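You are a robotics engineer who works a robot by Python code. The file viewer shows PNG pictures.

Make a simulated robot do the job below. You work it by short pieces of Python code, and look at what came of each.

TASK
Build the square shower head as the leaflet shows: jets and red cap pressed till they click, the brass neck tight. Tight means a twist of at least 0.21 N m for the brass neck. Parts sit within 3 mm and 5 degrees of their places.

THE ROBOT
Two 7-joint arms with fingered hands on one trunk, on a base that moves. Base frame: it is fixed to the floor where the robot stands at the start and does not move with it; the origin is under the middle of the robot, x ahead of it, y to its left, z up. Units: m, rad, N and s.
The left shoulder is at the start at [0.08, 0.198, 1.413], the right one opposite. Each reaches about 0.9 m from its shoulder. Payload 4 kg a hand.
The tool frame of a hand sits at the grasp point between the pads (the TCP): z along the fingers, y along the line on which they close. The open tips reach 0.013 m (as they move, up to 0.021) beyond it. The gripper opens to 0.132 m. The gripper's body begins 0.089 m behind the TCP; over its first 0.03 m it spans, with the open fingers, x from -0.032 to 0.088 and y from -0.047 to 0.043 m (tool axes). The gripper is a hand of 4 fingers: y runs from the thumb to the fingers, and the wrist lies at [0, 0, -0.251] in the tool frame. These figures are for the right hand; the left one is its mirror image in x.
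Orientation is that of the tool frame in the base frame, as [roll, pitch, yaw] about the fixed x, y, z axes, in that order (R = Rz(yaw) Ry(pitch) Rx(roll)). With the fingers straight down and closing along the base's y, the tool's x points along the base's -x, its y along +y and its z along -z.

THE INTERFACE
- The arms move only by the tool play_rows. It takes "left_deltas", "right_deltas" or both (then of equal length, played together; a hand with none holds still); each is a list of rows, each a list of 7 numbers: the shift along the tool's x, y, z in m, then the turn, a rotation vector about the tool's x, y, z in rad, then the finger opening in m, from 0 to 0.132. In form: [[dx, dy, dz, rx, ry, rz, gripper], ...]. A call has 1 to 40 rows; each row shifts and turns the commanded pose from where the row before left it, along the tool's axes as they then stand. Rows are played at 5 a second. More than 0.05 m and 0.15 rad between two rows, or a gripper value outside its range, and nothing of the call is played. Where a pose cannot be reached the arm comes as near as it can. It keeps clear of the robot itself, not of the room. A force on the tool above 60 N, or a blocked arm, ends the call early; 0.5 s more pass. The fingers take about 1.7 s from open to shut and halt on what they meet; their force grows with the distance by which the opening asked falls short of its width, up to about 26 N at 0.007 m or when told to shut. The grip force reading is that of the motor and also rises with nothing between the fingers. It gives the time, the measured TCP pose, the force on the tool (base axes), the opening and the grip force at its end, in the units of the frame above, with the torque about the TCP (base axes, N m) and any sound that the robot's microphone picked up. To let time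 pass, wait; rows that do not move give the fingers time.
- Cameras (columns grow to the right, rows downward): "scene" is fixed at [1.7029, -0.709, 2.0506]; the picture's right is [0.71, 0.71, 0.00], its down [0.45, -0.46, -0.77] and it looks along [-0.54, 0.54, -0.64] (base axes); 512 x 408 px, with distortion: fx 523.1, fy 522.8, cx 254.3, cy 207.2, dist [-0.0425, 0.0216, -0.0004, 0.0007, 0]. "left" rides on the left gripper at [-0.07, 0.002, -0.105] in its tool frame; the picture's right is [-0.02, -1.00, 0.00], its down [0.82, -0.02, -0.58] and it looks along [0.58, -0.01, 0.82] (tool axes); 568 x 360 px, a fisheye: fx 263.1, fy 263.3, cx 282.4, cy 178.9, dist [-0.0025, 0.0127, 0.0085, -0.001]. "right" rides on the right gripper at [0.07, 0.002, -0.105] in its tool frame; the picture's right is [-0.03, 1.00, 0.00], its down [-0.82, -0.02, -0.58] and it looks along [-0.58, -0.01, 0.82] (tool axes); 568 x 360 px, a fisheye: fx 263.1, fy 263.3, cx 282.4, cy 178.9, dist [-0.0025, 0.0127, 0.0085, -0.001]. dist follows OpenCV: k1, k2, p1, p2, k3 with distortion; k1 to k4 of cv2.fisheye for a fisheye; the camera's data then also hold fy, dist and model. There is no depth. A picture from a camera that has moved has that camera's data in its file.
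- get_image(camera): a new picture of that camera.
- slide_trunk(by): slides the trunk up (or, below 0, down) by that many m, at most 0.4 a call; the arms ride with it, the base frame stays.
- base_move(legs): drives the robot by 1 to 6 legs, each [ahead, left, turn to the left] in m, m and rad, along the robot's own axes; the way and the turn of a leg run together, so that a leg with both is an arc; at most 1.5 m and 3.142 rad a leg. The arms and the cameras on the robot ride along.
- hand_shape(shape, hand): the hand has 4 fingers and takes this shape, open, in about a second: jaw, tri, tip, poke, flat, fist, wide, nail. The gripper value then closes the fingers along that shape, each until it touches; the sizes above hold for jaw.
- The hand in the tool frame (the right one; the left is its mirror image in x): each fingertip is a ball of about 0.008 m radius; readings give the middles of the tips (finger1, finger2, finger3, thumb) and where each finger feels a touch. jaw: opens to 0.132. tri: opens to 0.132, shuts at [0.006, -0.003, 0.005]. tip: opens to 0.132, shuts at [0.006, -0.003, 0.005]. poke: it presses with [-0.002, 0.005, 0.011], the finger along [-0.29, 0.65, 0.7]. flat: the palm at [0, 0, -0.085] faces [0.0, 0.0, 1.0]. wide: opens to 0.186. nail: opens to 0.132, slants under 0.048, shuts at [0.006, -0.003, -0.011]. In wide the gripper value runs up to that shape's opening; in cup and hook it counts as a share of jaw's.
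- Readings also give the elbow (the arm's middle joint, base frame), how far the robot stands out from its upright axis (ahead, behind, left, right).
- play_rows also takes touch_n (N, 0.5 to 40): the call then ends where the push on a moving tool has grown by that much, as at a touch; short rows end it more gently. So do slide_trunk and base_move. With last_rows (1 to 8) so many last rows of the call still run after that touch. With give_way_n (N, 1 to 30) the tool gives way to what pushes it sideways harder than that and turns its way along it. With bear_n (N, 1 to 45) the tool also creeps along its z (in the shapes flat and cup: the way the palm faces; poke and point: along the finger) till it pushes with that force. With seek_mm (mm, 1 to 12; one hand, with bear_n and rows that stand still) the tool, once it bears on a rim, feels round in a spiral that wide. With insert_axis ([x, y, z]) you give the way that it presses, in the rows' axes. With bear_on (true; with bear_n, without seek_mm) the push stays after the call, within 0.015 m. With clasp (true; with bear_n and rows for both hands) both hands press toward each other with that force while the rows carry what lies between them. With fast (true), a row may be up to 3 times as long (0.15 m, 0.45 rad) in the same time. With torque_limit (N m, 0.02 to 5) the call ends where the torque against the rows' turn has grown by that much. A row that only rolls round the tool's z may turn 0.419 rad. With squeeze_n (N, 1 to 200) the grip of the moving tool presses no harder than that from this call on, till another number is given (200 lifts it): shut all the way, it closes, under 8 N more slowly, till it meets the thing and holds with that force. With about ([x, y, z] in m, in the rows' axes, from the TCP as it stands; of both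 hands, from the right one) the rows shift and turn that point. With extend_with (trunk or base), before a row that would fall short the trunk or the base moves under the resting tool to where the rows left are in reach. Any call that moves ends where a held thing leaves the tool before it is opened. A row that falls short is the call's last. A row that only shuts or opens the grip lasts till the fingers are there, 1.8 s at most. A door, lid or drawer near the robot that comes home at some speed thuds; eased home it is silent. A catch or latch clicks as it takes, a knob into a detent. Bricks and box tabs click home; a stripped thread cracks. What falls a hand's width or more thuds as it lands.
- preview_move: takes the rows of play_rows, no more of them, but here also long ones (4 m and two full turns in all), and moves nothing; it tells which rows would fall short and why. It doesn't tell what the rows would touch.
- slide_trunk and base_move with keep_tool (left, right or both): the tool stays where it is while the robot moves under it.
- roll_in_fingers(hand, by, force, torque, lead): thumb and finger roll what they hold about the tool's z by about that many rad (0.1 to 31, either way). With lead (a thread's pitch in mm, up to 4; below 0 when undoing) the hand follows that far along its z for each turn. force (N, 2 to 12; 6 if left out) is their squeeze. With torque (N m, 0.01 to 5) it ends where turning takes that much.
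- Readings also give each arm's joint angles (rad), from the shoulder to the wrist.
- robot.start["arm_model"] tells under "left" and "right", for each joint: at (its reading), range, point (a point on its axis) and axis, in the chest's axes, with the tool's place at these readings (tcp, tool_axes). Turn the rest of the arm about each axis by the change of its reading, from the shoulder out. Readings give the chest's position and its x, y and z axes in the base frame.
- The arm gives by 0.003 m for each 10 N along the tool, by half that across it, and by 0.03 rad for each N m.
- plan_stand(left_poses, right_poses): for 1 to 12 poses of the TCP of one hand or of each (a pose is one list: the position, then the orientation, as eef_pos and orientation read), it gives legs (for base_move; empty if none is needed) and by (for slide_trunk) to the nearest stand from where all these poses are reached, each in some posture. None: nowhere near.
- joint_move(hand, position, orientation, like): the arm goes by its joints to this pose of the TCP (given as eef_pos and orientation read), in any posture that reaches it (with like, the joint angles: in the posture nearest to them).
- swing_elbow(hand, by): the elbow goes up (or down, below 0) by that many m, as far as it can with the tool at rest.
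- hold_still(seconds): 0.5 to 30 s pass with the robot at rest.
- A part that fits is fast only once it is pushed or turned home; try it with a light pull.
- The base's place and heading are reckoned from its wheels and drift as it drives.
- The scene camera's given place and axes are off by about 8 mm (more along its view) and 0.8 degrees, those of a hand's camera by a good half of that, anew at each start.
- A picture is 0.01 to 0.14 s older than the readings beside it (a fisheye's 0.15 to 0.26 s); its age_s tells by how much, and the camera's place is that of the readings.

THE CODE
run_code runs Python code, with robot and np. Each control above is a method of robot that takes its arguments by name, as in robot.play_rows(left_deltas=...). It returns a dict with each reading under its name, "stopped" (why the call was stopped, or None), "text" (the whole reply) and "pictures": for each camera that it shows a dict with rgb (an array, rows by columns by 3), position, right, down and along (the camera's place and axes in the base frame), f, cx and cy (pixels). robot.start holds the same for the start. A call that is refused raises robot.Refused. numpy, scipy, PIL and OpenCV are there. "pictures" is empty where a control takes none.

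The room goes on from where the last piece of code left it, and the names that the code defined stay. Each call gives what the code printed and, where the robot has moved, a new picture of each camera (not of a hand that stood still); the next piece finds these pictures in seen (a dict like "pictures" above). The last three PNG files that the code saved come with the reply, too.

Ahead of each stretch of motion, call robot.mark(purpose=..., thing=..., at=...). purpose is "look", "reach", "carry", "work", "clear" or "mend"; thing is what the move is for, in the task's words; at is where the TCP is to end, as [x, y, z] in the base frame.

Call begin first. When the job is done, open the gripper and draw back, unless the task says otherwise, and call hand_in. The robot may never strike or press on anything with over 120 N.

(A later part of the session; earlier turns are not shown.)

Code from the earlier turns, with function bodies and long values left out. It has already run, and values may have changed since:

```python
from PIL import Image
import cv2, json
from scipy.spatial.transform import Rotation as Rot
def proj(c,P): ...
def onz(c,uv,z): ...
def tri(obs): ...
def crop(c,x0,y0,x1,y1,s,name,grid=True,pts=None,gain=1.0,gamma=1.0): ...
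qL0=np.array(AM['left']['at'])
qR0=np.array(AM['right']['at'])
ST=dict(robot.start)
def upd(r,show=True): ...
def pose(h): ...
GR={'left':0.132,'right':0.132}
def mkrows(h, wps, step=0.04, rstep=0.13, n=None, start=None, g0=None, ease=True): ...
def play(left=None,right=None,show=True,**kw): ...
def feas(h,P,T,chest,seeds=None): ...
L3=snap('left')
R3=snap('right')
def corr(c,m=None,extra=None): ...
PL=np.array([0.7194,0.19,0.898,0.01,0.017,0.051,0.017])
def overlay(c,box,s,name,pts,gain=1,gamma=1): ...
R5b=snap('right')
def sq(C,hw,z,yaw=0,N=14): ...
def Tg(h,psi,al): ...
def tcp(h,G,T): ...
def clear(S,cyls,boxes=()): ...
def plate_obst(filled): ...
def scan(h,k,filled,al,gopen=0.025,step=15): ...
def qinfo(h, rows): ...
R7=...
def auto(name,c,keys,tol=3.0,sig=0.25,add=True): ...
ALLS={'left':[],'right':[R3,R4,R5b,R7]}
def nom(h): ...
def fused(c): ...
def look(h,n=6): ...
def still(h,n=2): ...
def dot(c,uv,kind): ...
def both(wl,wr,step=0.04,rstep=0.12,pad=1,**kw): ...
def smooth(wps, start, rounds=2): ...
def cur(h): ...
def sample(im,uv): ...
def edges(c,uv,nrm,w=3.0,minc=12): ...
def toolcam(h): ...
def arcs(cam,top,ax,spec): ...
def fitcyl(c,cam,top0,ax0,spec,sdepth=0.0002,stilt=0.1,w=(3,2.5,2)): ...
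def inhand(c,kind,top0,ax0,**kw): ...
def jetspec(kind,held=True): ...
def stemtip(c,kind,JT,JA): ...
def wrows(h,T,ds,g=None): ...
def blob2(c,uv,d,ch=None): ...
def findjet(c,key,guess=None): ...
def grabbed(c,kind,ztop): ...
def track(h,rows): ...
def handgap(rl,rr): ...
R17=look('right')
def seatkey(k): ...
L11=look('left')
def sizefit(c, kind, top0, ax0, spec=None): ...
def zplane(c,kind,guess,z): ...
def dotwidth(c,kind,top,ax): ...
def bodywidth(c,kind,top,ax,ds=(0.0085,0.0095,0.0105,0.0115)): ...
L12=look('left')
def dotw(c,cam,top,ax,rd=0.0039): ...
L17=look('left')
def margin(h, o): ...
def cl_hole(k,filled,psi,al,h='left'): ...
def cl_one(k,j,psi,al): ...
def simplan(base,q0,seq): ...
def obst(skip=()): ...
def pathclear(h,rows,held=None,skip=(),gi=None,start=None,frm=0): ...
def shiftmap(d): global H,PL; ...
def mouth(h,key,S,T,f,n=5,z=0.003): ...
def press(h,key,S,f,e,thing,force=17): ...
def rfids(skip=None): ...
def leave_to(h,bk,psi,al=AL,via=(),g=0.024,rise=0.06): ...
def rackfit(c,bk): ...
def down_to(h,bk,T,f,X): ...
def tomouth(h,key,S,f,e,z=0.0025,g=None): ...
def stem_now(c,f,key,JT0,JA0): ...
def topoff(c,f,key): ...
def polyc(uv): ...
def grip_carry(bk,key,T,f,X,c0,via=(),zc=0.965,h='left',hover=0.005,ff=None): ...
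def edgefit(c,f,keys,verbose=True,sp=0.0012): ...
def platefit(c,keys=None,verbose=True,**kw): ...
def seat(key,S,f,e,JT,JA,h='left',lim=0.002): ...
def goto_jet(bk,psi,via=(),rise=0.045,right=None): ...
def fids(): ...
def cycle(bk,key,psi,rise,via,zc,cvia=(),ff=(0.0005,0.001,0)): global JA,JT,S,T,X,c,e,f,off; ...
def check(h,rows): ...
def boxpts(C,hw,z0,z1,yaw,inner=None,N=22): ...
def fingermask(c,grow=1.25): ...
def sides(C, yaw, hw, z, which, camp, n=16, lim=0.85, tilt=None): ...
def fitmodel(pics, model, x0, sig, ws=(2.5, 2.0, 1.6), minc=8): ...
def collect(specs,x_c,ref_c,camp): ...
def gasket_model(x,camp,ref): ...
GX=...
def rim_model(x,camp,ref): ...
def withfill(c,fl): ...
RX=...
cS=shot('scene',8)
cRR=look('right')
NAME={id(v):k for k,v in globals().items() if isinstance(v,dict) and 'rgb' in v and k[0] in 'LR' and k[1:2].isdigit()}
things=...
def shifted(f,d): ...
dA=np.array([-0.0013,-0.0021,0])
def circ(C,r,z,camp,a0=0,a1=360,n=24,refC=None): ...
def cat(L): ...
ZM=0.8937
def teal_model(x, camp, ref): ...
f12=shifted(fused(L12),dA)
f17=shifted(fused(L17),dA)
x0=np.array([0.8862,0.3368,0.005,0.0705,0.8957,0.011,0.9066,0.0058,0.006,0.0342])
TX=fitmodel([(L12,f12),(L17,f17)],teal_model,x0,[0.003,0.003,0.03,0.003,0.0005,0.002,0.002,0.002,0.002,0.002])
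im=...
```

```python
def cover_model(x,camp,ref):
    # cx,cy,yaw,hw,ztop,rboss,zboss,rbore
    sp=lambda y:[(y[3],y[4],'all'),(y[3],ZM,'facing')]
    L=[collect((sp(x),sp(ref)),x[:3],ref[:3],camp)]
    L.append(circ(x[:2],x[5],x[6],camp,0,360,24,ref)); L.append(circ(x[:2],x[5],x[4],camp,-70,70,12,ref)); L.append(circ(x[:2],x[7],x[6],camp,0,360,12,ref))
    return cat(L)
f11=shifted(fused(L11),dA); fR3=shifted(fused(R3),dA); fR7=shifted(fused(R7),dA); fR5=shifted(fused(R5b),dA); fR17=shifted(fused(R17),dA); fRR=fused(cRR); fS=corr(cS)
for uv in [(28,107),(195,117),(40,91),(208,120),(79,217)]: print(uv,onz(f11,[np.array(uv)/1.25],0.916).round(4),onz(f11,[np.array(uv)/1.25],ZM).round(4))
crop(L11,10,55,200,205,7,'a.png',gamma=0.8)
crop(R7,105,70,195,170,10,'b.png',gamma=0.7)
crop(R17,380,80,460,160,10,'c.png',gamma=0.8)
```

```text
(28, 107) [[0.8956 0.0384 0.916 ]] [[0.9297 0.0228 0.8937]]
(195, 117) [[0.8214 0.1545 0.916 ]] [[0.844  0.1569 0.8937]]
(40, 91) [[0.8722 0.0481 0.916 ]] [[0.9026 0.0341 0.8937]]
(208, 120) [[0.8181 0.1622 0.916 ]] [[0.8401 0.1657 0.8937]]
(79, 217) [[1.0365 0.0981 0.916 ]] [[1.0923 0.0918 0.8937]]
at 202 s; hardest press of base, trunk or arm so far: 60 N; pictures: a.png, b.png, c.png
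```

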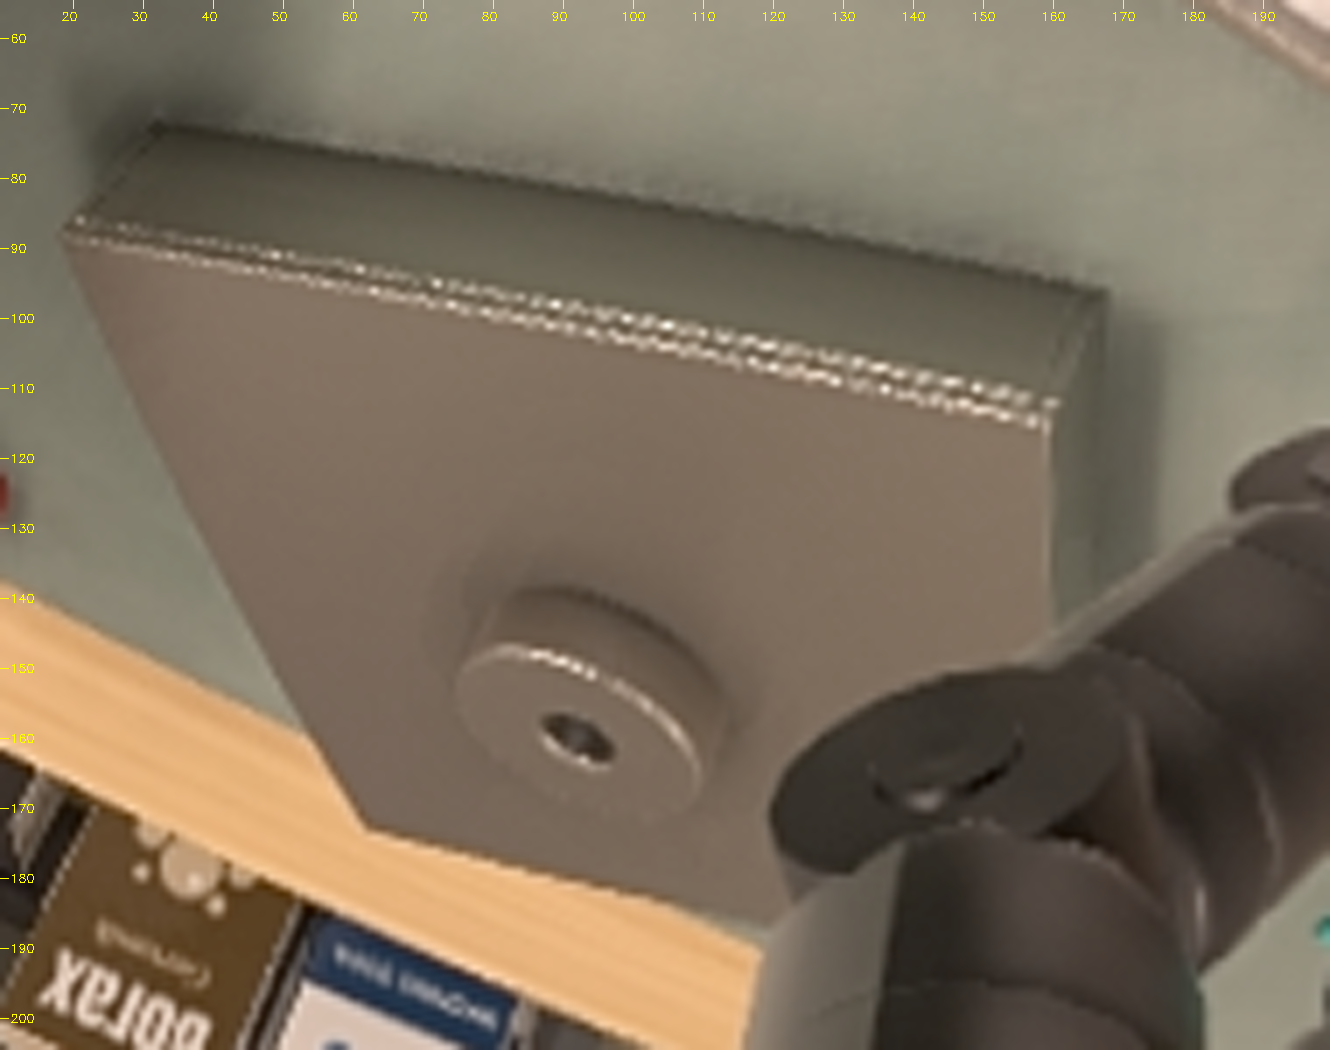

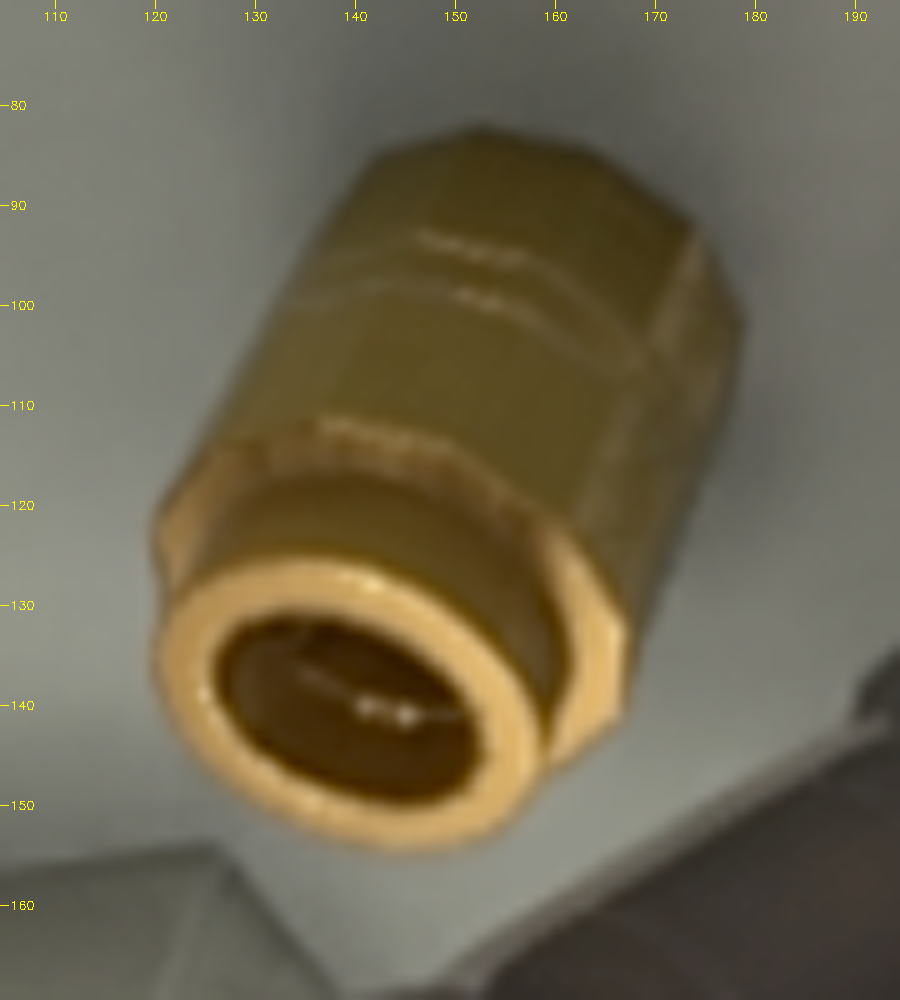

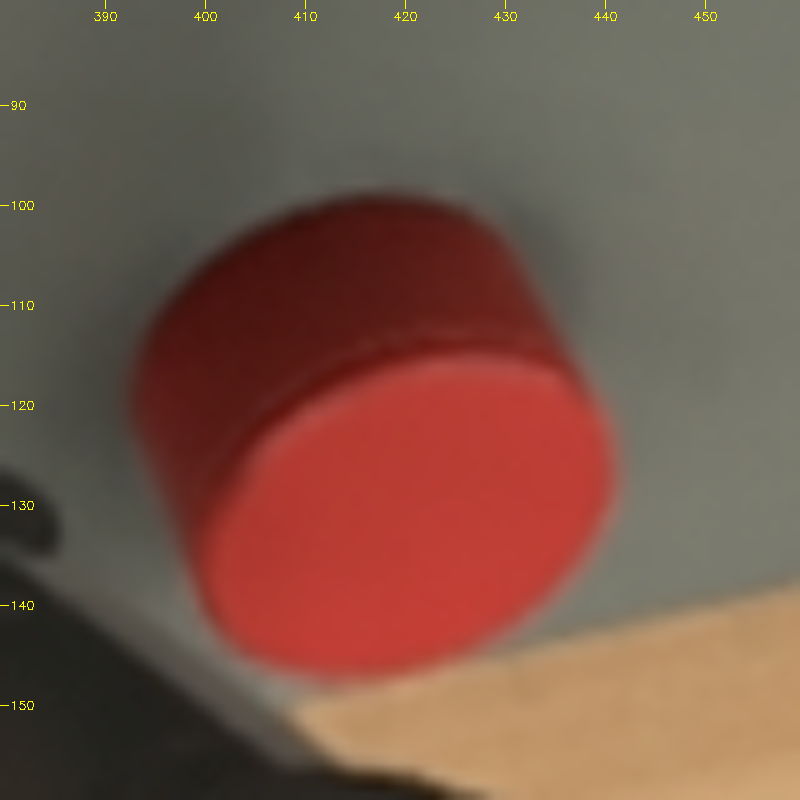

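```python
A=onz(f11,[(32,71.7),(167.5,96)],ZM); print(A.round(4),np.linalg.norm(A[1]-A[0]))
for z in (0.914,0.916,0.918): print(z,onz(f11,[(18.5,87.5),(159,116),(62,173)],z).round(4).tolist())
yaw=np.arctan2(*(A[0]-A[1])[1::-1])+np.pi/2; print(yaw)
x0=np.array([0.9405,0.130,yaw,0.075,0.915,0.021,0.927,0.0065])
CX=fitmodel([(L11,f11),(cRR,fRR),(cS,fS),(R3,fR3),(R7,fR7)],cover_model,x0,[0.004,0.004,0.05,0.003,0.003,0.003,0.003,0.002],ws=(4,3,2,1.6))
overlay(L11,(10,55,200,205),6,'a.png',proj(f11,cover_model(CX,f11['position'],CX)[0]),gamma=0.8)
def neck_model(x,camp,ref):
    # cx,cy,rbody,zshoulder,rtop,ztop,rbore
    return cat([circ(x[:2],x[2],ZM,camp,-75,75,14,ref),circ(x[:2],x[2],x[3],camp,-85,85,14,ref),circ(x[:2],x[4],x[5],camp,0,360,28,ref),circ(x[:2],x[6],x[5],camp,0,360,20,ref)])
for z in (0.928,0.932,0.936): print(z,onz(fR7,[(139,140.3)],z).round(4),onz(fR7,[(158,82.5)],ZM).round(4))
print(tri([(fR7,(139,140.3)),(fR3,((1052-710)/1.25,319/1.25)),(fR5,(116/1.25,(701-450)/1.25))]))
print(onz(fR17,[(420.5,131)],0.909),onz(fRR,[(347.5,272)],0.909))
```

```text
[[0.9011 0.034  0.8937]
 [0.8394 0.1665 0.8937]] 0.14613907004852972
0.914 [[0.9045, 0.0324, 0.914], [0.8441, 0.1675, 0.914], [1.0414, 0.0957, 0.914]]
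0.916 [[0.9014, 0.0338, 0.916], [0.8418, 0.1672, 0.916], [1.0364, 0.0962, 0.916]]
0.918 [[0.8983, 0.0353, 0.918], [0.8395, 0.1668, 0.918], [1.0314, 0.0968, 0.918]]
0.4352080254220454
pts [67, 15, 134, 55, 39] med 0.34 x [0.9419 0.131  0.4394 0.0767 0.9152 0.0217 0.9264 0.0058] sd [0.2 0.2 2.9 0.1 0.2 0.2 0.2 0.3]
0.928 [[ 0.875 -0.036  0.928]] [[ 0.874  -0.0527  0.8937]]
0.932 [[ 0.8731 -0.041   0.932 ]] [[ 0.874  -0.0527  0.8937]]
0.936 [[ 0.8712 -0.0461  0.936 ]] [[ 0.874  -0.0527  0.8937]]
(array([ 0.8744378 , -0.03497435,  0.92651114]), [array([ 1.7, -0.6]), array([ 0.9, -0. ]), array([-1.7, -0.3])])
[[ 1.02832525 -0.017939    0.909     ]] [[ 1.02525117 -0.02070669  0.909     ]]
at 202 s; hardest press of base, trunk or arm so far: 60 N; pictures: a.png
```

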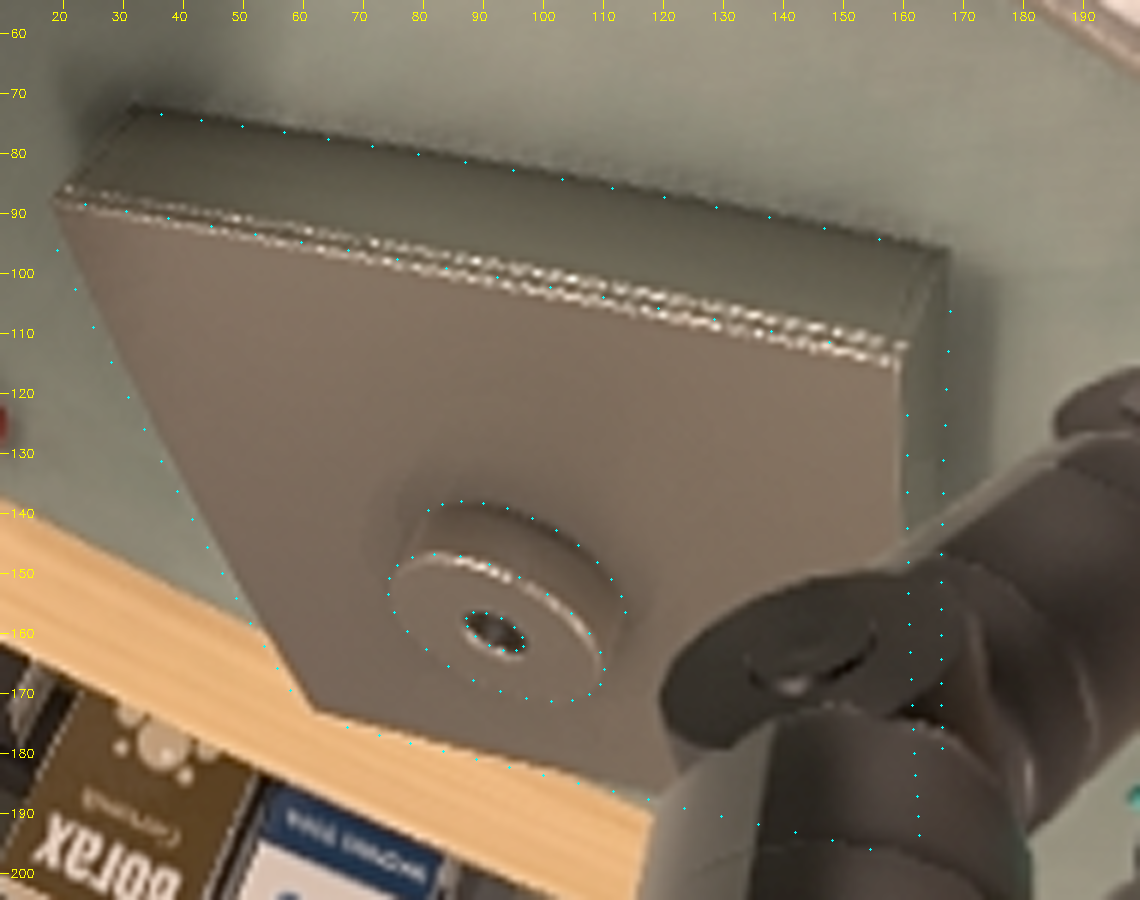

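```python
x0=np.array([0.9405,0.131,0.435,0.075,0.916,0.021,0.9275,0.006])
CX=fitmodel([(L11,f11)],cover_model,x0,[0.004,0.004,0.05,0.001,0.003,0.003,0.003,0.002],ws=(3,2,1.6))
NX=fitmodel([(R7,fR7)],neck_model,np.array([0.876,-0.036,0.0145,0.92,0.0115,0.928,0.008]),[0.004,0.004,0.002,0.004,0.002,0.004,0.002],ws=(4,3,2,1.6))
def cap_model(x,camp,ref): return cat([circ(x[:2],x[2],ZM,camp,-75,75,14,ref),circ(x[:2],x[2],x[3],camp,0,360,28,ref)])
KX=fitmodel([(R17,fR17)],cap_model,np.array([1.028,-0.018,0.014,0.909]),[0.004,0.004,0.002,0.004],ws=(4,3,2,1.6))
overlay(R7,(105,70,195,170),8,'b.png',proj(fR7,neck_model(NX,fR7['position'],NX)[0]),gamma=0.7)
overlay(R17,(380,80,460,160),8,'c.png',proj(fR17,cap_model(KX,fR17['position'],KX)[0]),gamma=0.8)
poses=[('right','gasket',[0.741,0.008,0.905],Tg('right',201,0)),('right','gplace',[0.7155,0.1866,0.98],Tg('right',180,0)),('right','gplace2',[0.7155,0.1866,0.91],Tg('right',180,0)),
('right','cover',[0.941,0.131,0.91],Tg('right',205,0)),('right','cover+',[0.941,0.131,0.96],Tg('right',205,0)),('right','neck',[0.876,-0.036,0.91],Tg('right',180,0)),('right','cap0',[1.028,-0.018,0.9],Tg('right',180,0)),('right','cap14',[1.01,-0.018,0.91],Tg('right',180,14)),('right','cap22',[1.01,-0.018,0.91],Tg('right',180,22)),
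('left','teal',[0.9,0.337,0.91],Tg('left',180,10)),('left','tplace',[0.73,0.187,0.98],Tg('left',180,10)),('left','green',[0.995,0.307,0.91],Tg('left',180,22)),('left','gplace',[0.73,0.187,1.0],Tg('left',180,22))]
for ch in [(0.279,0.189,1.41),(0.279,0.189,1.36),(0.279,0.189,1.31),(0.279,0.189,1.26),(0.33,0.189,1.41),(0.33,0.189,1.36)]:
    s=''
    for h,n,P,T in poses:
        q,ep,er=feas(h,P,T,ch,[np.array(ST[h+'_joint angles']),qL0 if h=='left' else qR0]); s+=' %s:%.0f(q4 %.2f q6 %.2f)'%(n,(ep+er/4)*1000,q[3],abs(q[5]))
    print(ch,s)
```

```text
pts [76] med 0.13 x [0.9372 0.1313 0.4378 0.074  0.9166 0.0209 0.9285 0.0057] sd [0.3 0.2 2.4 0.2 0.2 0.3 0.3 0.4]
pts [56] med 0.21 x [ 0.8744 -0.0371  0.0153  0.9246  0.012   0.929   0.0084] sd [0.1 0.3 0.2 0.2 0.1 0.2 0.1]
pts [31] med 0.05 x [ 1.0281 -0.0185  0.0159  0.9102] sd [0.2 0.1 0.1 0.2]
(0.279, 0.189, 1.41)  gasket:0(q4 1.34 q6 2.31) gplace:0(q4 1.36 q6 2.72) gplace2:0(q4 1.33 q6 2.34) cover:3(q4 0.33 q6 1.53) cover+:0(q4 0.40 q6 1.84) neck:0(q4 0.65 q6 1.97) cap0:75(q4 0.33 q6 1.37) cap14:0(q4 0.36 q6 1.29) cap22:0(q4 0.52 q6 1.28) teal:0(q4 0.91 q6 1.84) tplace:0(q4 1.51 q6 2.44) green:0(q4 0.63 q6 1.35) gplace:0(q4 1.61 q6 2.19)
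(0.279, 0.189, 1.36)  gasket:0(q4 1.34 q6 2.53) gplace:0(q4 1.06 q6 2.73) gplace2:0(q4 1.38 q6 2.60) cover:0(q4 0.40 q6 1.84) cover+:0(q4 0.44 q6 2.03) neck:0(q4 0.69 q6 2.16) cap0:57(q4 0.33 q6 1.50) cap14:0(q4 0.46 q6 1.54) cap22:0(q4 0.59 q6 1.47) teal:0(q4 1.02 q6 2.05) tplace:0(q4 1.59 q6 2.83) green:0(q4 0.74 q6 1.55) gplace:0(q4 1.73 q6 2.50)
(0.279, 0.189, 1.31)  gasket:0(q4 1.04 q6 2.52) gplace:0(q4 0.86 q6 2.83) gplace2:0(q4 1.11 q6 2.66) cover:0(q4 0.44 q6 2.03) cover+:0(q4 0.45 q6 2.20) neck:0(q4 0.69 q6 2.34) cap0:43(q4 0.33 q6 1.63) cap14:0(q4 0.51 q6 1.73) cap22:0(q4 0.64 q6 1.64) teal:0(q4 1.11 q6 2.26) tplace:0(q4 1.27 q6 2.83) green:0(q4 0.82 q6 1.72) gplace:0(q4 1.71 q6 2.83)
(0.279, 0.189, 1.26)  gasket:0(q4 0.90 q6 2.65) gplace:26(q4 0.74 q6 2.83) gplace2:0(q4 0.95 q6 2.80) cover:0(q4 0.45 q6 2.20) cover+:0(q4 0.43 q6 2.36) neck:0(q4 0.64 q6 2.50) cap0:33(q4 0.33 q6 1.76) cap14:0(q4 0.54 q6 1.88) cap22:0(q4 0.67 q6 1.79) teal:0(q4 1.19 q6 2.51) tplace:0(q4 0.99 q6 2.83) green:0(q4 0.87 q6 1.89) gplace:0(q4 1.41 q6 2.83)
(0.33, 0.189, 1.41)  gasket:0(q4 1.50 q6 2.34) gplace:0(q4 1.48 q6 2.79) gplace2:0(q4 1.49 q6 2.40) cover:0(q4 0.53 q6 1.87) cover+:0(q4 0.58 q6 2.06) neck:0(q4 0.82 q6 2.08) cap0:26(q4 0.33 q6 1.47) cap14:0(q4 0.59 q6 1.56) cap22:0(q4 0.72 q6 1.44) teal:0(q4 1.14 q6 1.96) tplace:0(q4 1.68 q6 2.53) green:0(q4 0.87 q6 1.51) gplace:0(q4 1.76 q6 2.25)
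(0.33, 0.189, 1.36)  gasket:0(q4 1.49 q6 2.57) gplace:0(q4 1.22 q6 2.83) gplace2:0(q4 1.52 q6 2.68) cover:0(q4 0.58 q6 2.06) cover+:0(q4 0.59 q6 2.23) neck:0(q4 0.85 q6 2.27) cap0:7(q4 0.33 q6 1.61) cap14:0(q4 0.66 q6 1.74) cap22:0(q4 0.79 q6 1.61) teal:0(q4 1.24 q6 2.18) tplace:0(q4 1.63 q6 2.83) green:0(q4 0.97 q6 1.70) gplace:0(q4 1.91 q6 2.64)
at 202 s; hardest press of base, trunk or arm so far: 60 N; pictures: b.png, c.png
```

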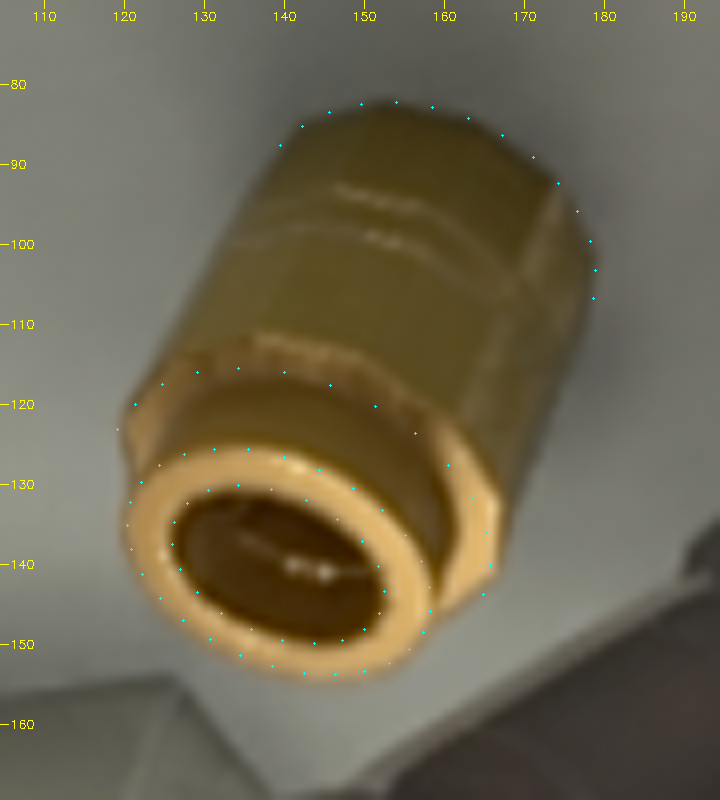

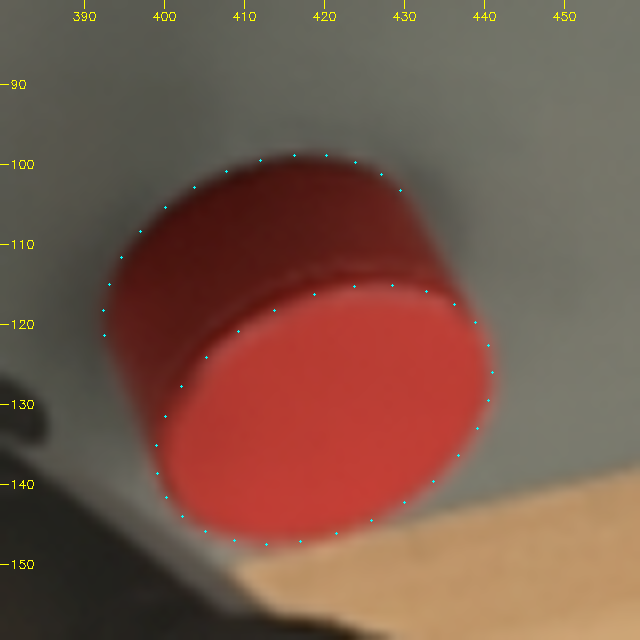

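```python
GXn=GX.copy(); GXn[:2]+=dA[:2]
Pg=np.array([GXn[0],GXn[1],0.945]); Tr=Tg('right',180+np.degrees(GXn[2]),0)
robot.mark(purpose='reach',thing='gasket',at=Pg.tolist())
r=upd(robot.hand_shape(shape='wide',hand='right')); GR['right']=0.186; print(r['right_fingertips'])
P0,T0=pose('left'); Tl=Tg('left',180,10); Ph=tcp('left',[TX[0],TX[1],0.9045+0.035],Tl); s0=(P0+[0,0,0.004],T0)
w=smooth([(P0+[0,0,0.075],T0,0.022),(tcp('left',[0.83,0.27,1.0],Tg('left',255,16)),Tg('left',255,16),0.03),(Ph+[0,0,0.02],Tl,0.04),(Ph,Tl,0.04)],(*s0,0.022))
rl=[[0]*6+[0.022]]*2+wrows('left',T0,[(0,0,0.004)],0.022)+mkrows('left',w,step=0.035,rstep=0.145,start=s0,g0=0.022)+[[0]*6+[0.04]]*2
n=len(rl); k=9
rr=[[0]*6+[0.186]]*k+mkrows('right',smooth([(Pg+[0.02,-0.04,0.04],Tr,0.17),(Pg,Tr,0.16)],cur('right')),n=n-k-2)+[[0]*6+[0.16]]*2
print(n,check('left',rl),check('right',rr),handgap(rl,rr)); print(pathclear('left',rl,frm=3))
```

```text
t 203.4 stopped: None
  left [0.7532, 0.1769, 0.9195] [3.135, -0.381, 2.582] F [-2.6, 1.9, 3.9] M [-0.02, -0.03, 0.01] gap 0.0115 gf 17.8
  right [0.8196, -0.1614, 0.9995] [-3.139, 0.006, -2.886] F [0.3, -0.1, -0.2] M [0.0, 0.0, 0.02] gap 0.1492 gf 0.1
  > left_touch: [[-0.0183, 0.0099, 0.0037], -, -, [-0.0192, -0.0064, 0.0042]]
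  > hardest press of base, trunk or arm so far: 60 N
  > stops so far: 3
[[0.0179, 0.1006, -0.0126], [-0.0177, 0.1021, -0.0118], [-0.0177, -0.1007, -0.012], [0.0188, -0.0918, -0.0069]]
26 rows; every row is in reach | q end [-0.09  0.38  0.34  1.12  0.67 -2.05 -0.79] nearest link point [0.142 0.162] max|q6| 2.66 err 0.0000
26 rows; every row is in reach | q end [-0.05 -0.37  1.12  1.08  2.29  2.31  0.39] nearest link point [0.023 0.197] max|q6| 2.41 err 0.0000
26 True True [0.11 0.11 0.11 0.12 0.11 0.12 0.12 0.13 0.13 0.14 0.14 0.14 0.15 0.15
 0.15 0.15 0.15 0.15 0.15 0.16 0.17 0.18 0.19 0.2  0.2  0.2 ]
(np.float64(3.8), 'H337', 3)
at 204 s; hardest press of base, trunk or arm so far: 60 N; pictures: scene, right
```

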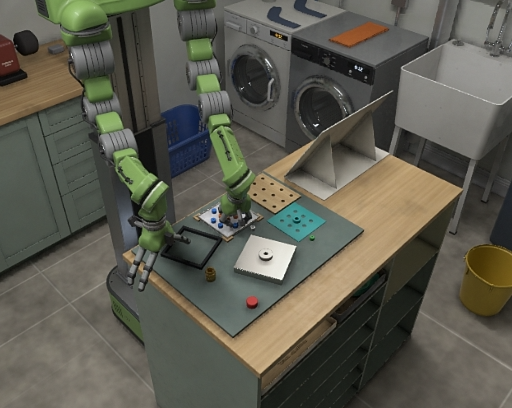

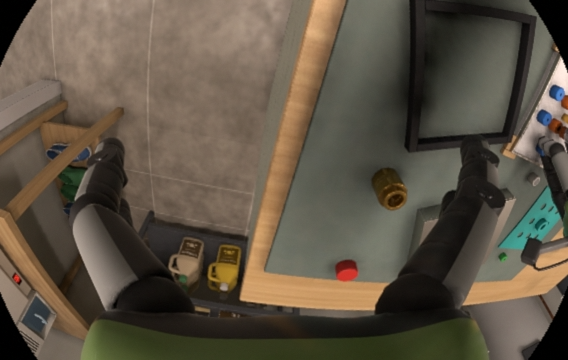

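```python
robot.mark(purpose='reach',thing='gasket (right hand); teal plate (left hand)',at=Pg.tolist())
r=play(left=rl,right=rr); print(r['right_fingertips'],r['right_joint angles'],r['left_joint angles'])
cR=look('right'); cL=look('left'); fR=fused(cR); fL=fused(cL)
G1=fitmodel([(cR,fR)],gasket_model,GXn,[0.004,0.004,0.03,0.0004,0.0004,0.002,0.0003],ws=(4,3,2,1.6))
overlay(cR,(0,0,568,360),2.4,'a.png',proj(fR,gasket_model(G1,fR['position'],G1)[0]),gamma=0.7)
T1=fitmodel([(cL,fL)],teal_model,TX,[0.004,0.004,0.03,0.0004,0.002,0.001,0.002,0.001,0.001,0.0001],ws=(4,3,2,1.6))
overlay(cL,(0,0,568,360),2.4,'b.png',proj(fL,teal_model(T1,fL['position'],T1)[0]))
print(fR['P'],fL['P'])
```

```text
t 211.2 stopped: None
  left [0.9011, 0.3362, 0.9448] [-3.141, -0.166, 0.003] F [-0.2, -0.7, 1.0] M [0.02, 0.03, -0.01] gap 0.0392 gf 0.0
  right [0.7398, 0.0097, 0.9448] [3.141, -0.001, -2.775] F [0.4, -0.5, 0.6] M [-0.03, 0.02, 0.0] gap 0.1596 gf 0.0
  > left_mean force: [0.07, 0.14, 0.26]
  > right_mean force: [0.01, -0.28, 0.16]
  > left joints allow a turn about the tool's z of: [2.269, -3.84]
  > right joints allow a turn about the tool's z of: [2.967, -3.491]
  > hardest press of base, trunk or arm so far: 60 N
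  > stops so far: 3
[[0.0183, 0.0885, -0.0036], [-0.0185, 0.0876, -0.003], [-0.0183, -0.0873, -0.0022], [0.0173, -0.0877, -0.004]] [-0.049, -0.386, 1.136, 1.093, 2.279, 2.332, 0.384] [-0.098, 0.309, 0.506, 1.0, 0.654, -2.021, -0.794]
pts [174] med 0.12 x [0.7397 0.0083 0.3719 0.0716 0.0629 0.905  0.8935] sd [0.2 0.1 0.9 0.2 0.1 0.3 0.3]
pts [105] med 0.08 x [0.8873 0.3388 0.003  0.0707 0.8943 0.0129 0.905  0.0066 0.0072 0.0342] sd [0.2 0.1 1.4 0.2 0.5 0.1 0.5 0.1 0.1 0.1]
[0.73858741 0.00985191 0.94555471] [0.90158212 0.33598224 0.94411455]
at 211 s; hardest press of base, trunk or arm so far: 60 N; pictures: scene, right, left, a.png, b.png
```

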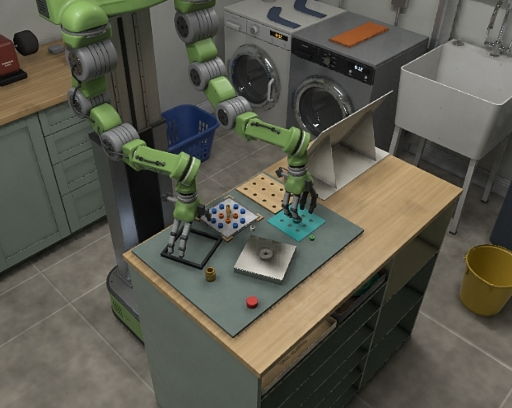

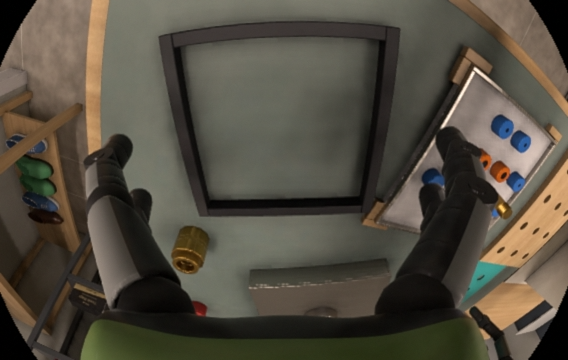

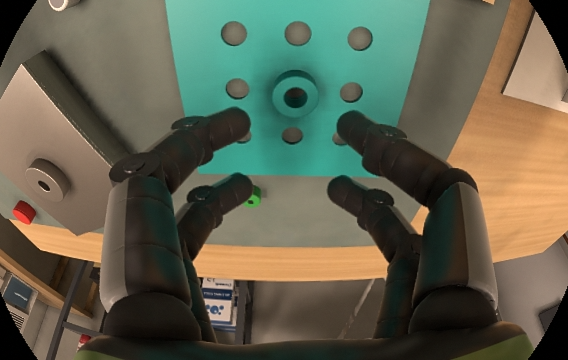

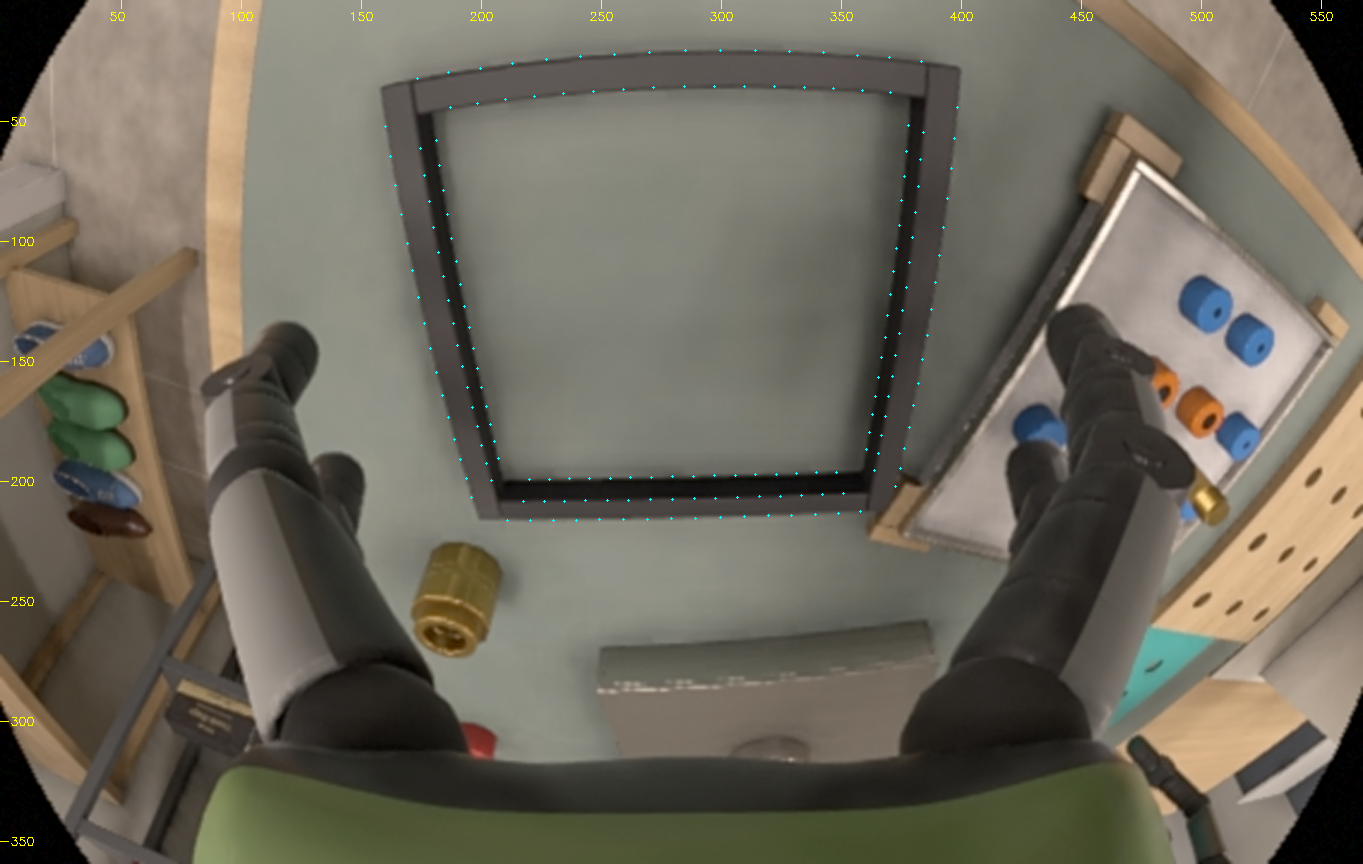

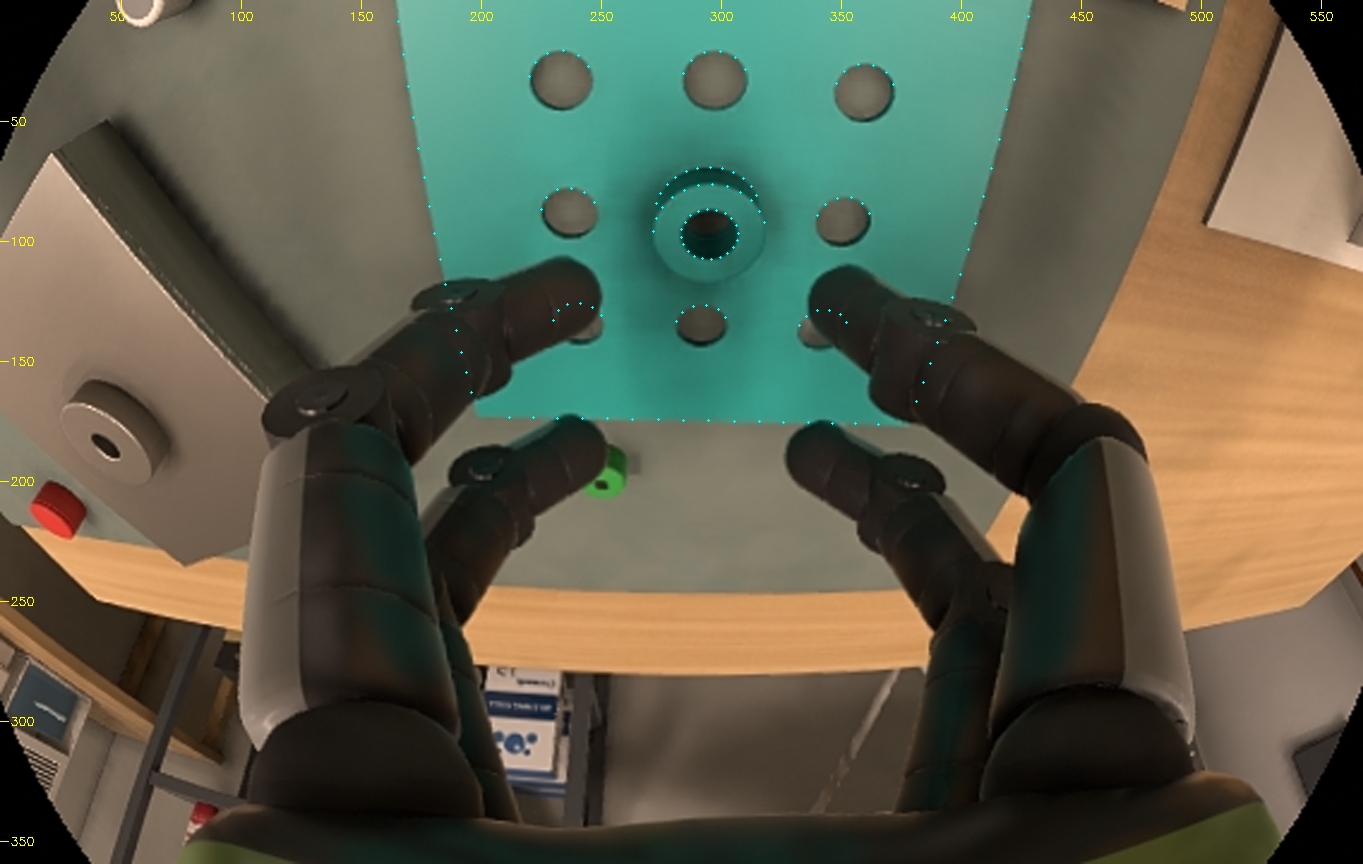

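```python
def corrmove(h,f,Pt,Tt):
    # commanded end pose so that the seen tool pose f goes to (Pt,Tt)
    P,T=pose(h); return P+(np.array(Pt)-f['P']), Tt@f['T'].T@T
Pt=np.array([G1[0],G1[1],0.9064]); Tt=Tg('right',180+np.degrees(G1[2]),0)
P,T=corrmove('right',fR,Pt,Tt)
rr=mkrows('right',[(P,T,0.158)],n=4)+[[0]*6+[0.158]]
print(check('right',rr))
robot.mark(purpose='reach',thing='gasket',at=Pt.tolist())
r=play(right=rr+[[0]*6+[0.13]]*3,squeeze_n=12); print(r['right_fingertips'])
cR=look('right'); fR=fused(cR)
G2=fitmodel([(cR,fR)],gasket_model,G1,[0.003,0.003,0.03,0.0004,0.0004,0.002,0.002],ws=(4,3,2,1.6)); print(fR['P'],Rot.from_matrix(fR['T']).as_euler('xyz'))
overlay(cR,(0,0,568,360),2.4,'a.png',proj(fR,gasket_model(G2,fR['position'],G2)[0]),gamma=0.7)
```

```text
5 rows; every row is in reach | q end [-0.05 -0.33  1.01  1.08  2.37  2.19  0.47] nearest link point [0.019 0.201] max|q6| 2.31 err 0.0000
True
t 214.3 stopped: None
  left [0.9014, 0.3355, 0.9445] [-3.141, -0.165, 0.005] F [0.4, 0.3, -0.4] M [-0.01, 0.01, 0.0] gap 0.0392 gf 0.0
  right [0.741, 0.0075, 0.9072] [3.14, -0.003, -2.764] F [-1.1, -0.4, 2.2] M [-0.02, 0.0, -0.01] gap 0.1411 gf 12.4
  > left_mean force: [-0.15, -0.01, 0.1]
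  > right_mean force: [-0.41, 0.29, 0.57]
  > right_touch: [[0.0176, 0.0717, 0.0035], [-0.0172, 0.0711, 0.0028], [-0.0181, -0.0705, 0.0019], [0.0182, -0.0717, 0.0029]]
  > right joints allow a turn about the tool's z of: [2.618, -3.665]
  > hardest press of base, trunk or arm so far: 60 N
  > stops so far: 3
[[0.0174, 0.0767, 0.0026], [-0.018, 0.0771, 0.0031], [-0.0179, -0.077, 0.0029], [0.0173, -0.077, 0.0025]]
pts [160] med 0.15 x [0.7412 0.0073 0.3736 0.0716 0.0628 0.9047 0.8932] sd [0.3 0.1 0.8 0.3 0.3 0.5 0.5]
[0.74077852 0.00751103 0.90684071] [ 3.13988895e+00 -3.00289099e-03 -2.76460571e+00]
at 214 s; hardest press of base, trunk or arm so far: 60 N; pictures: scene, right, a.png
```

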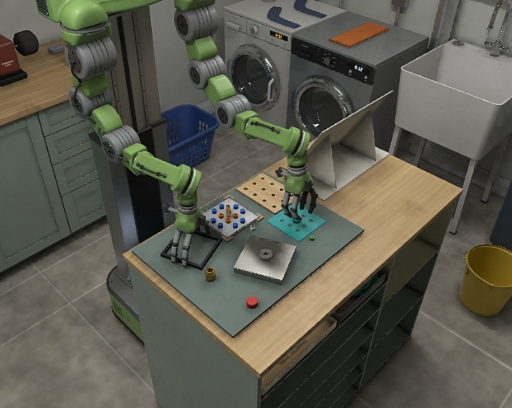

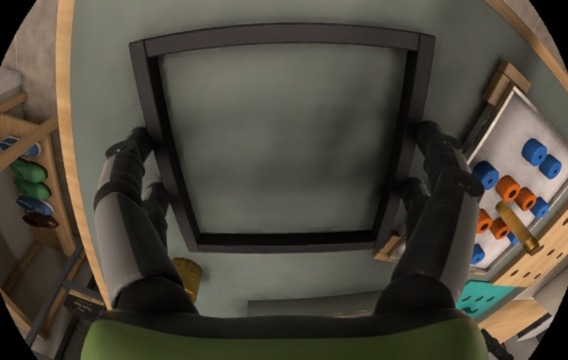

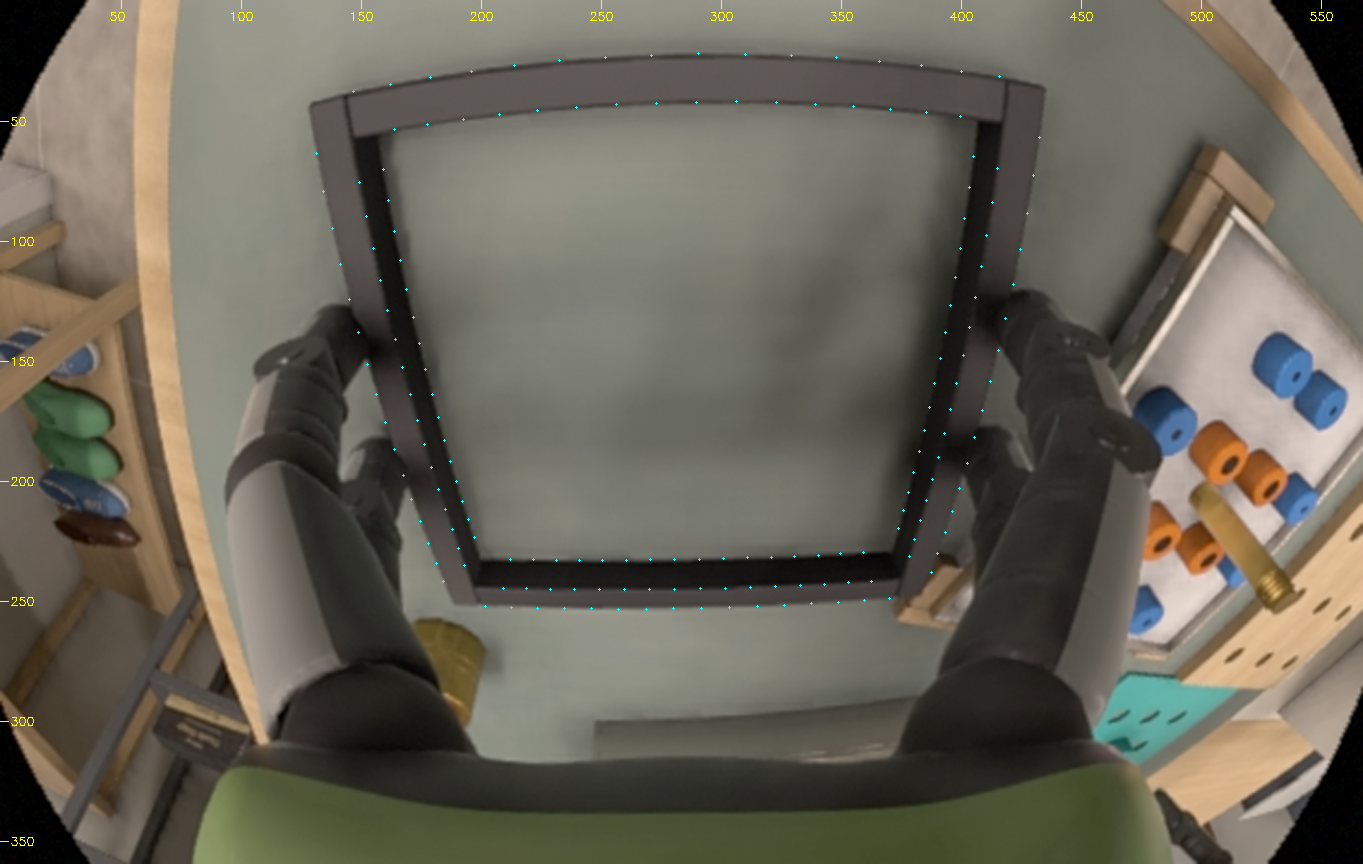

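```python
def relpose(f,C,yaw):
    # a level thing at C with that yaw, in the tool frame
    return f['T'].T@(np.array(C)-f['P']), f['T'].T@Rot.from_euler('z',yaw).as_matrix()
def toolfor(rel,C,yaw):
    T=Rot.from_euler('z',yaw).as_matrix()@rel[1].T; return np.array(C)-T@rel[0],T
relG=relpose(fR,[G2[0],G2[1],G2[6]],G2[2])
P0,T0=pose('right'); Pe,Te=toolfor(relG,[PL[0],PL[1],0.916],0.003)
w=smooth([(P0+[0,0,0.03],T0,0.13),(P0+[-0.005,0.02,0.078],T0,0.13),(np.r_[Pe[:2],0.985],Te,0.13),(Pe,Te,0.13)],cur('right'))
rr=mkrows('right',w,step=0.03)+still('right',2)
print(check('right',rr)); print([np.round(p,3).tolist() for p,_,_ in track('right',rr)])
print(handgap([[0]*6+[0.04]]*len(rr),rr))
```

```text
13 rows; every row is in reach | q end [-0.5  -0.18  0.87  1.13  2.3   2.31  1.22] nearest link point [0.014 0.204] max|q6| 2.51 err 0.0000
True
[[0.741, 0.008, 0.921], [0.74, 0.013, 0.948], [0.737, 0.027, 0.971], [0.733, 0.05, 0.983], [0.729, 0.077, 0.985], [0.726, 0.105, 0.985], [0.722, 0.132, 0.985], [0.719, 0.159, 0.984], [0.716, 0.181, 0.97], [0.715, 0.187, 0.943], [0.715, 0.187, 0.93], [0.715, 0.187, 0.93], [0.715, 0.187, 0.93]]
[0.21 0.2  0.19 0.16 0.14 0.11 0.09 0.07 0.06 0.07 0.07 0.07 0.07]
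at 214 s; hardest press of base, trunk or arm so far: 60 N; pictures: scene
```

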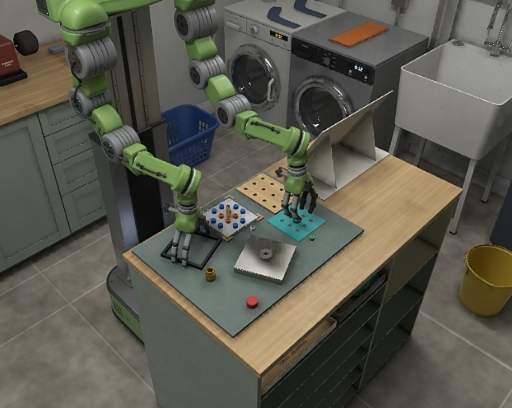

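```python
robot.mark(purpose='carry',thing='gasket',at=Pe.tolist())
r=play(right=rr); print(r['right_fingertips'])
cR=look('right'); fR=fused(cR)
fP=platefit(cR,fids()); print(fP['P'],Rot.from_matrix(fP['T']).as_euler('xyz'))
def gasket_tilt(x,camp,ref):
    # as gasket_model, with tilts x[7],x[8] about the world's x and y
    P,Tn=gasket_model(x,camp,ref); C=np.array([x[0],x[1],x[6]]); R=Rot.from_rotvec([x[7],x[8],0]).as_matrix()
    return (P-C)@R.T+C,Tn@R.T
C=fP['P']+fP['T']@relG[0]; e=Rot.from_matrix(fP['T']@relG[1]).as_euler('xyz'); print(C,e)
g0=np.array([C[0],C[1],e[2],0.0716,0.0628,C[2]+0.0115,C[2],e[0],e[1]])
G3=fitmodel([(cR,fP)],gasket_tilt,g0,[0.002,0.002,0.02,0.0001,0.0001,0.001,0.001,0.01,0.01],ws=(3,2,1.6))
overlay(cR,(100,0,468,280),3.6,'a.png',np.vstack([proj(fP,gasket_tilt(G3,fP['position'],G3)[0]),proj(fP,sq(RX,RX[4],RX[5],RX[2],30))]),gamma=0.7)
```

```text
t 217.0 stopped: None
  left [0.9015, 0.3358, 0.9443] [-3.141, -0.165, 0.005] F [0.3, -0.3, 0.1] M [0.0, 0.03, -0.02] gap 0.0392 gf 0.0
  right [0.7162, 0.1875, 0.9286] [-3.142, -0.005, -3.14] F [0.7, 0.8, -0.9] M [0.03, 0.01, 0.04] gap 0.1381 gf 12.2
  > left_mean force: [0.13, -0.34, -0.05]
  > right_mean force: [0.56, 0.48, -1.24]
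  > right_touch: [[0.0176, 0.071, 0.0026], [-0.0178, 0.0704, 0.003], [-0.0183, -0.071, 0.002], [0.019, -0.071, 0.003]]
  > right joints allow a turn about the tool's z of: [1.92, -4.363]
  > hardest press of base, trunk or arm so far: 60 N
  > stops so far: 3
[[0.0174, 0.0767, 0.0026], [-0.018, 0.0771, 0.0031], [-0.0179, -0.077, 0.0029], [0.0173, -0.077, 0.0025]]
edgefit {'bH22': 28, 'bH67': 28, 'bH112': 28, 'bH157': 28, 'bH202': 28, 'bH247': 28, 'bH292': 28, 'bH337': 28, 'oI45': 28, 'oI135': 28, 'oI225': 28, 'oI315': 28} med 0.1 shift [ 0.5 -0.2  0.2 -1.8 -1.1 -1.4] size [-0.     0.    -0.018 -0.042  0.   ]
[0.71564264 0.18743206 0.92765972] [-3.13928074 -0.00390031 -3.14135988]
[0.71596038 0.18697735 0.91398518] [-0.00401862  0.00088379 -0.00315325]
pts [159] med 0.19 x [ 0.7161  0.1868 -0.0031  0.0715  0.0629  0.9253  0.9138 -0.0045  0.0035] sd [0.1 0.1 1.  0.1 0.1 0.2 0.2 2.1 1.3]
at 217 s; hardest press of base, trunk or arm so far: 60 N; pictures: scene, right, a.png
```

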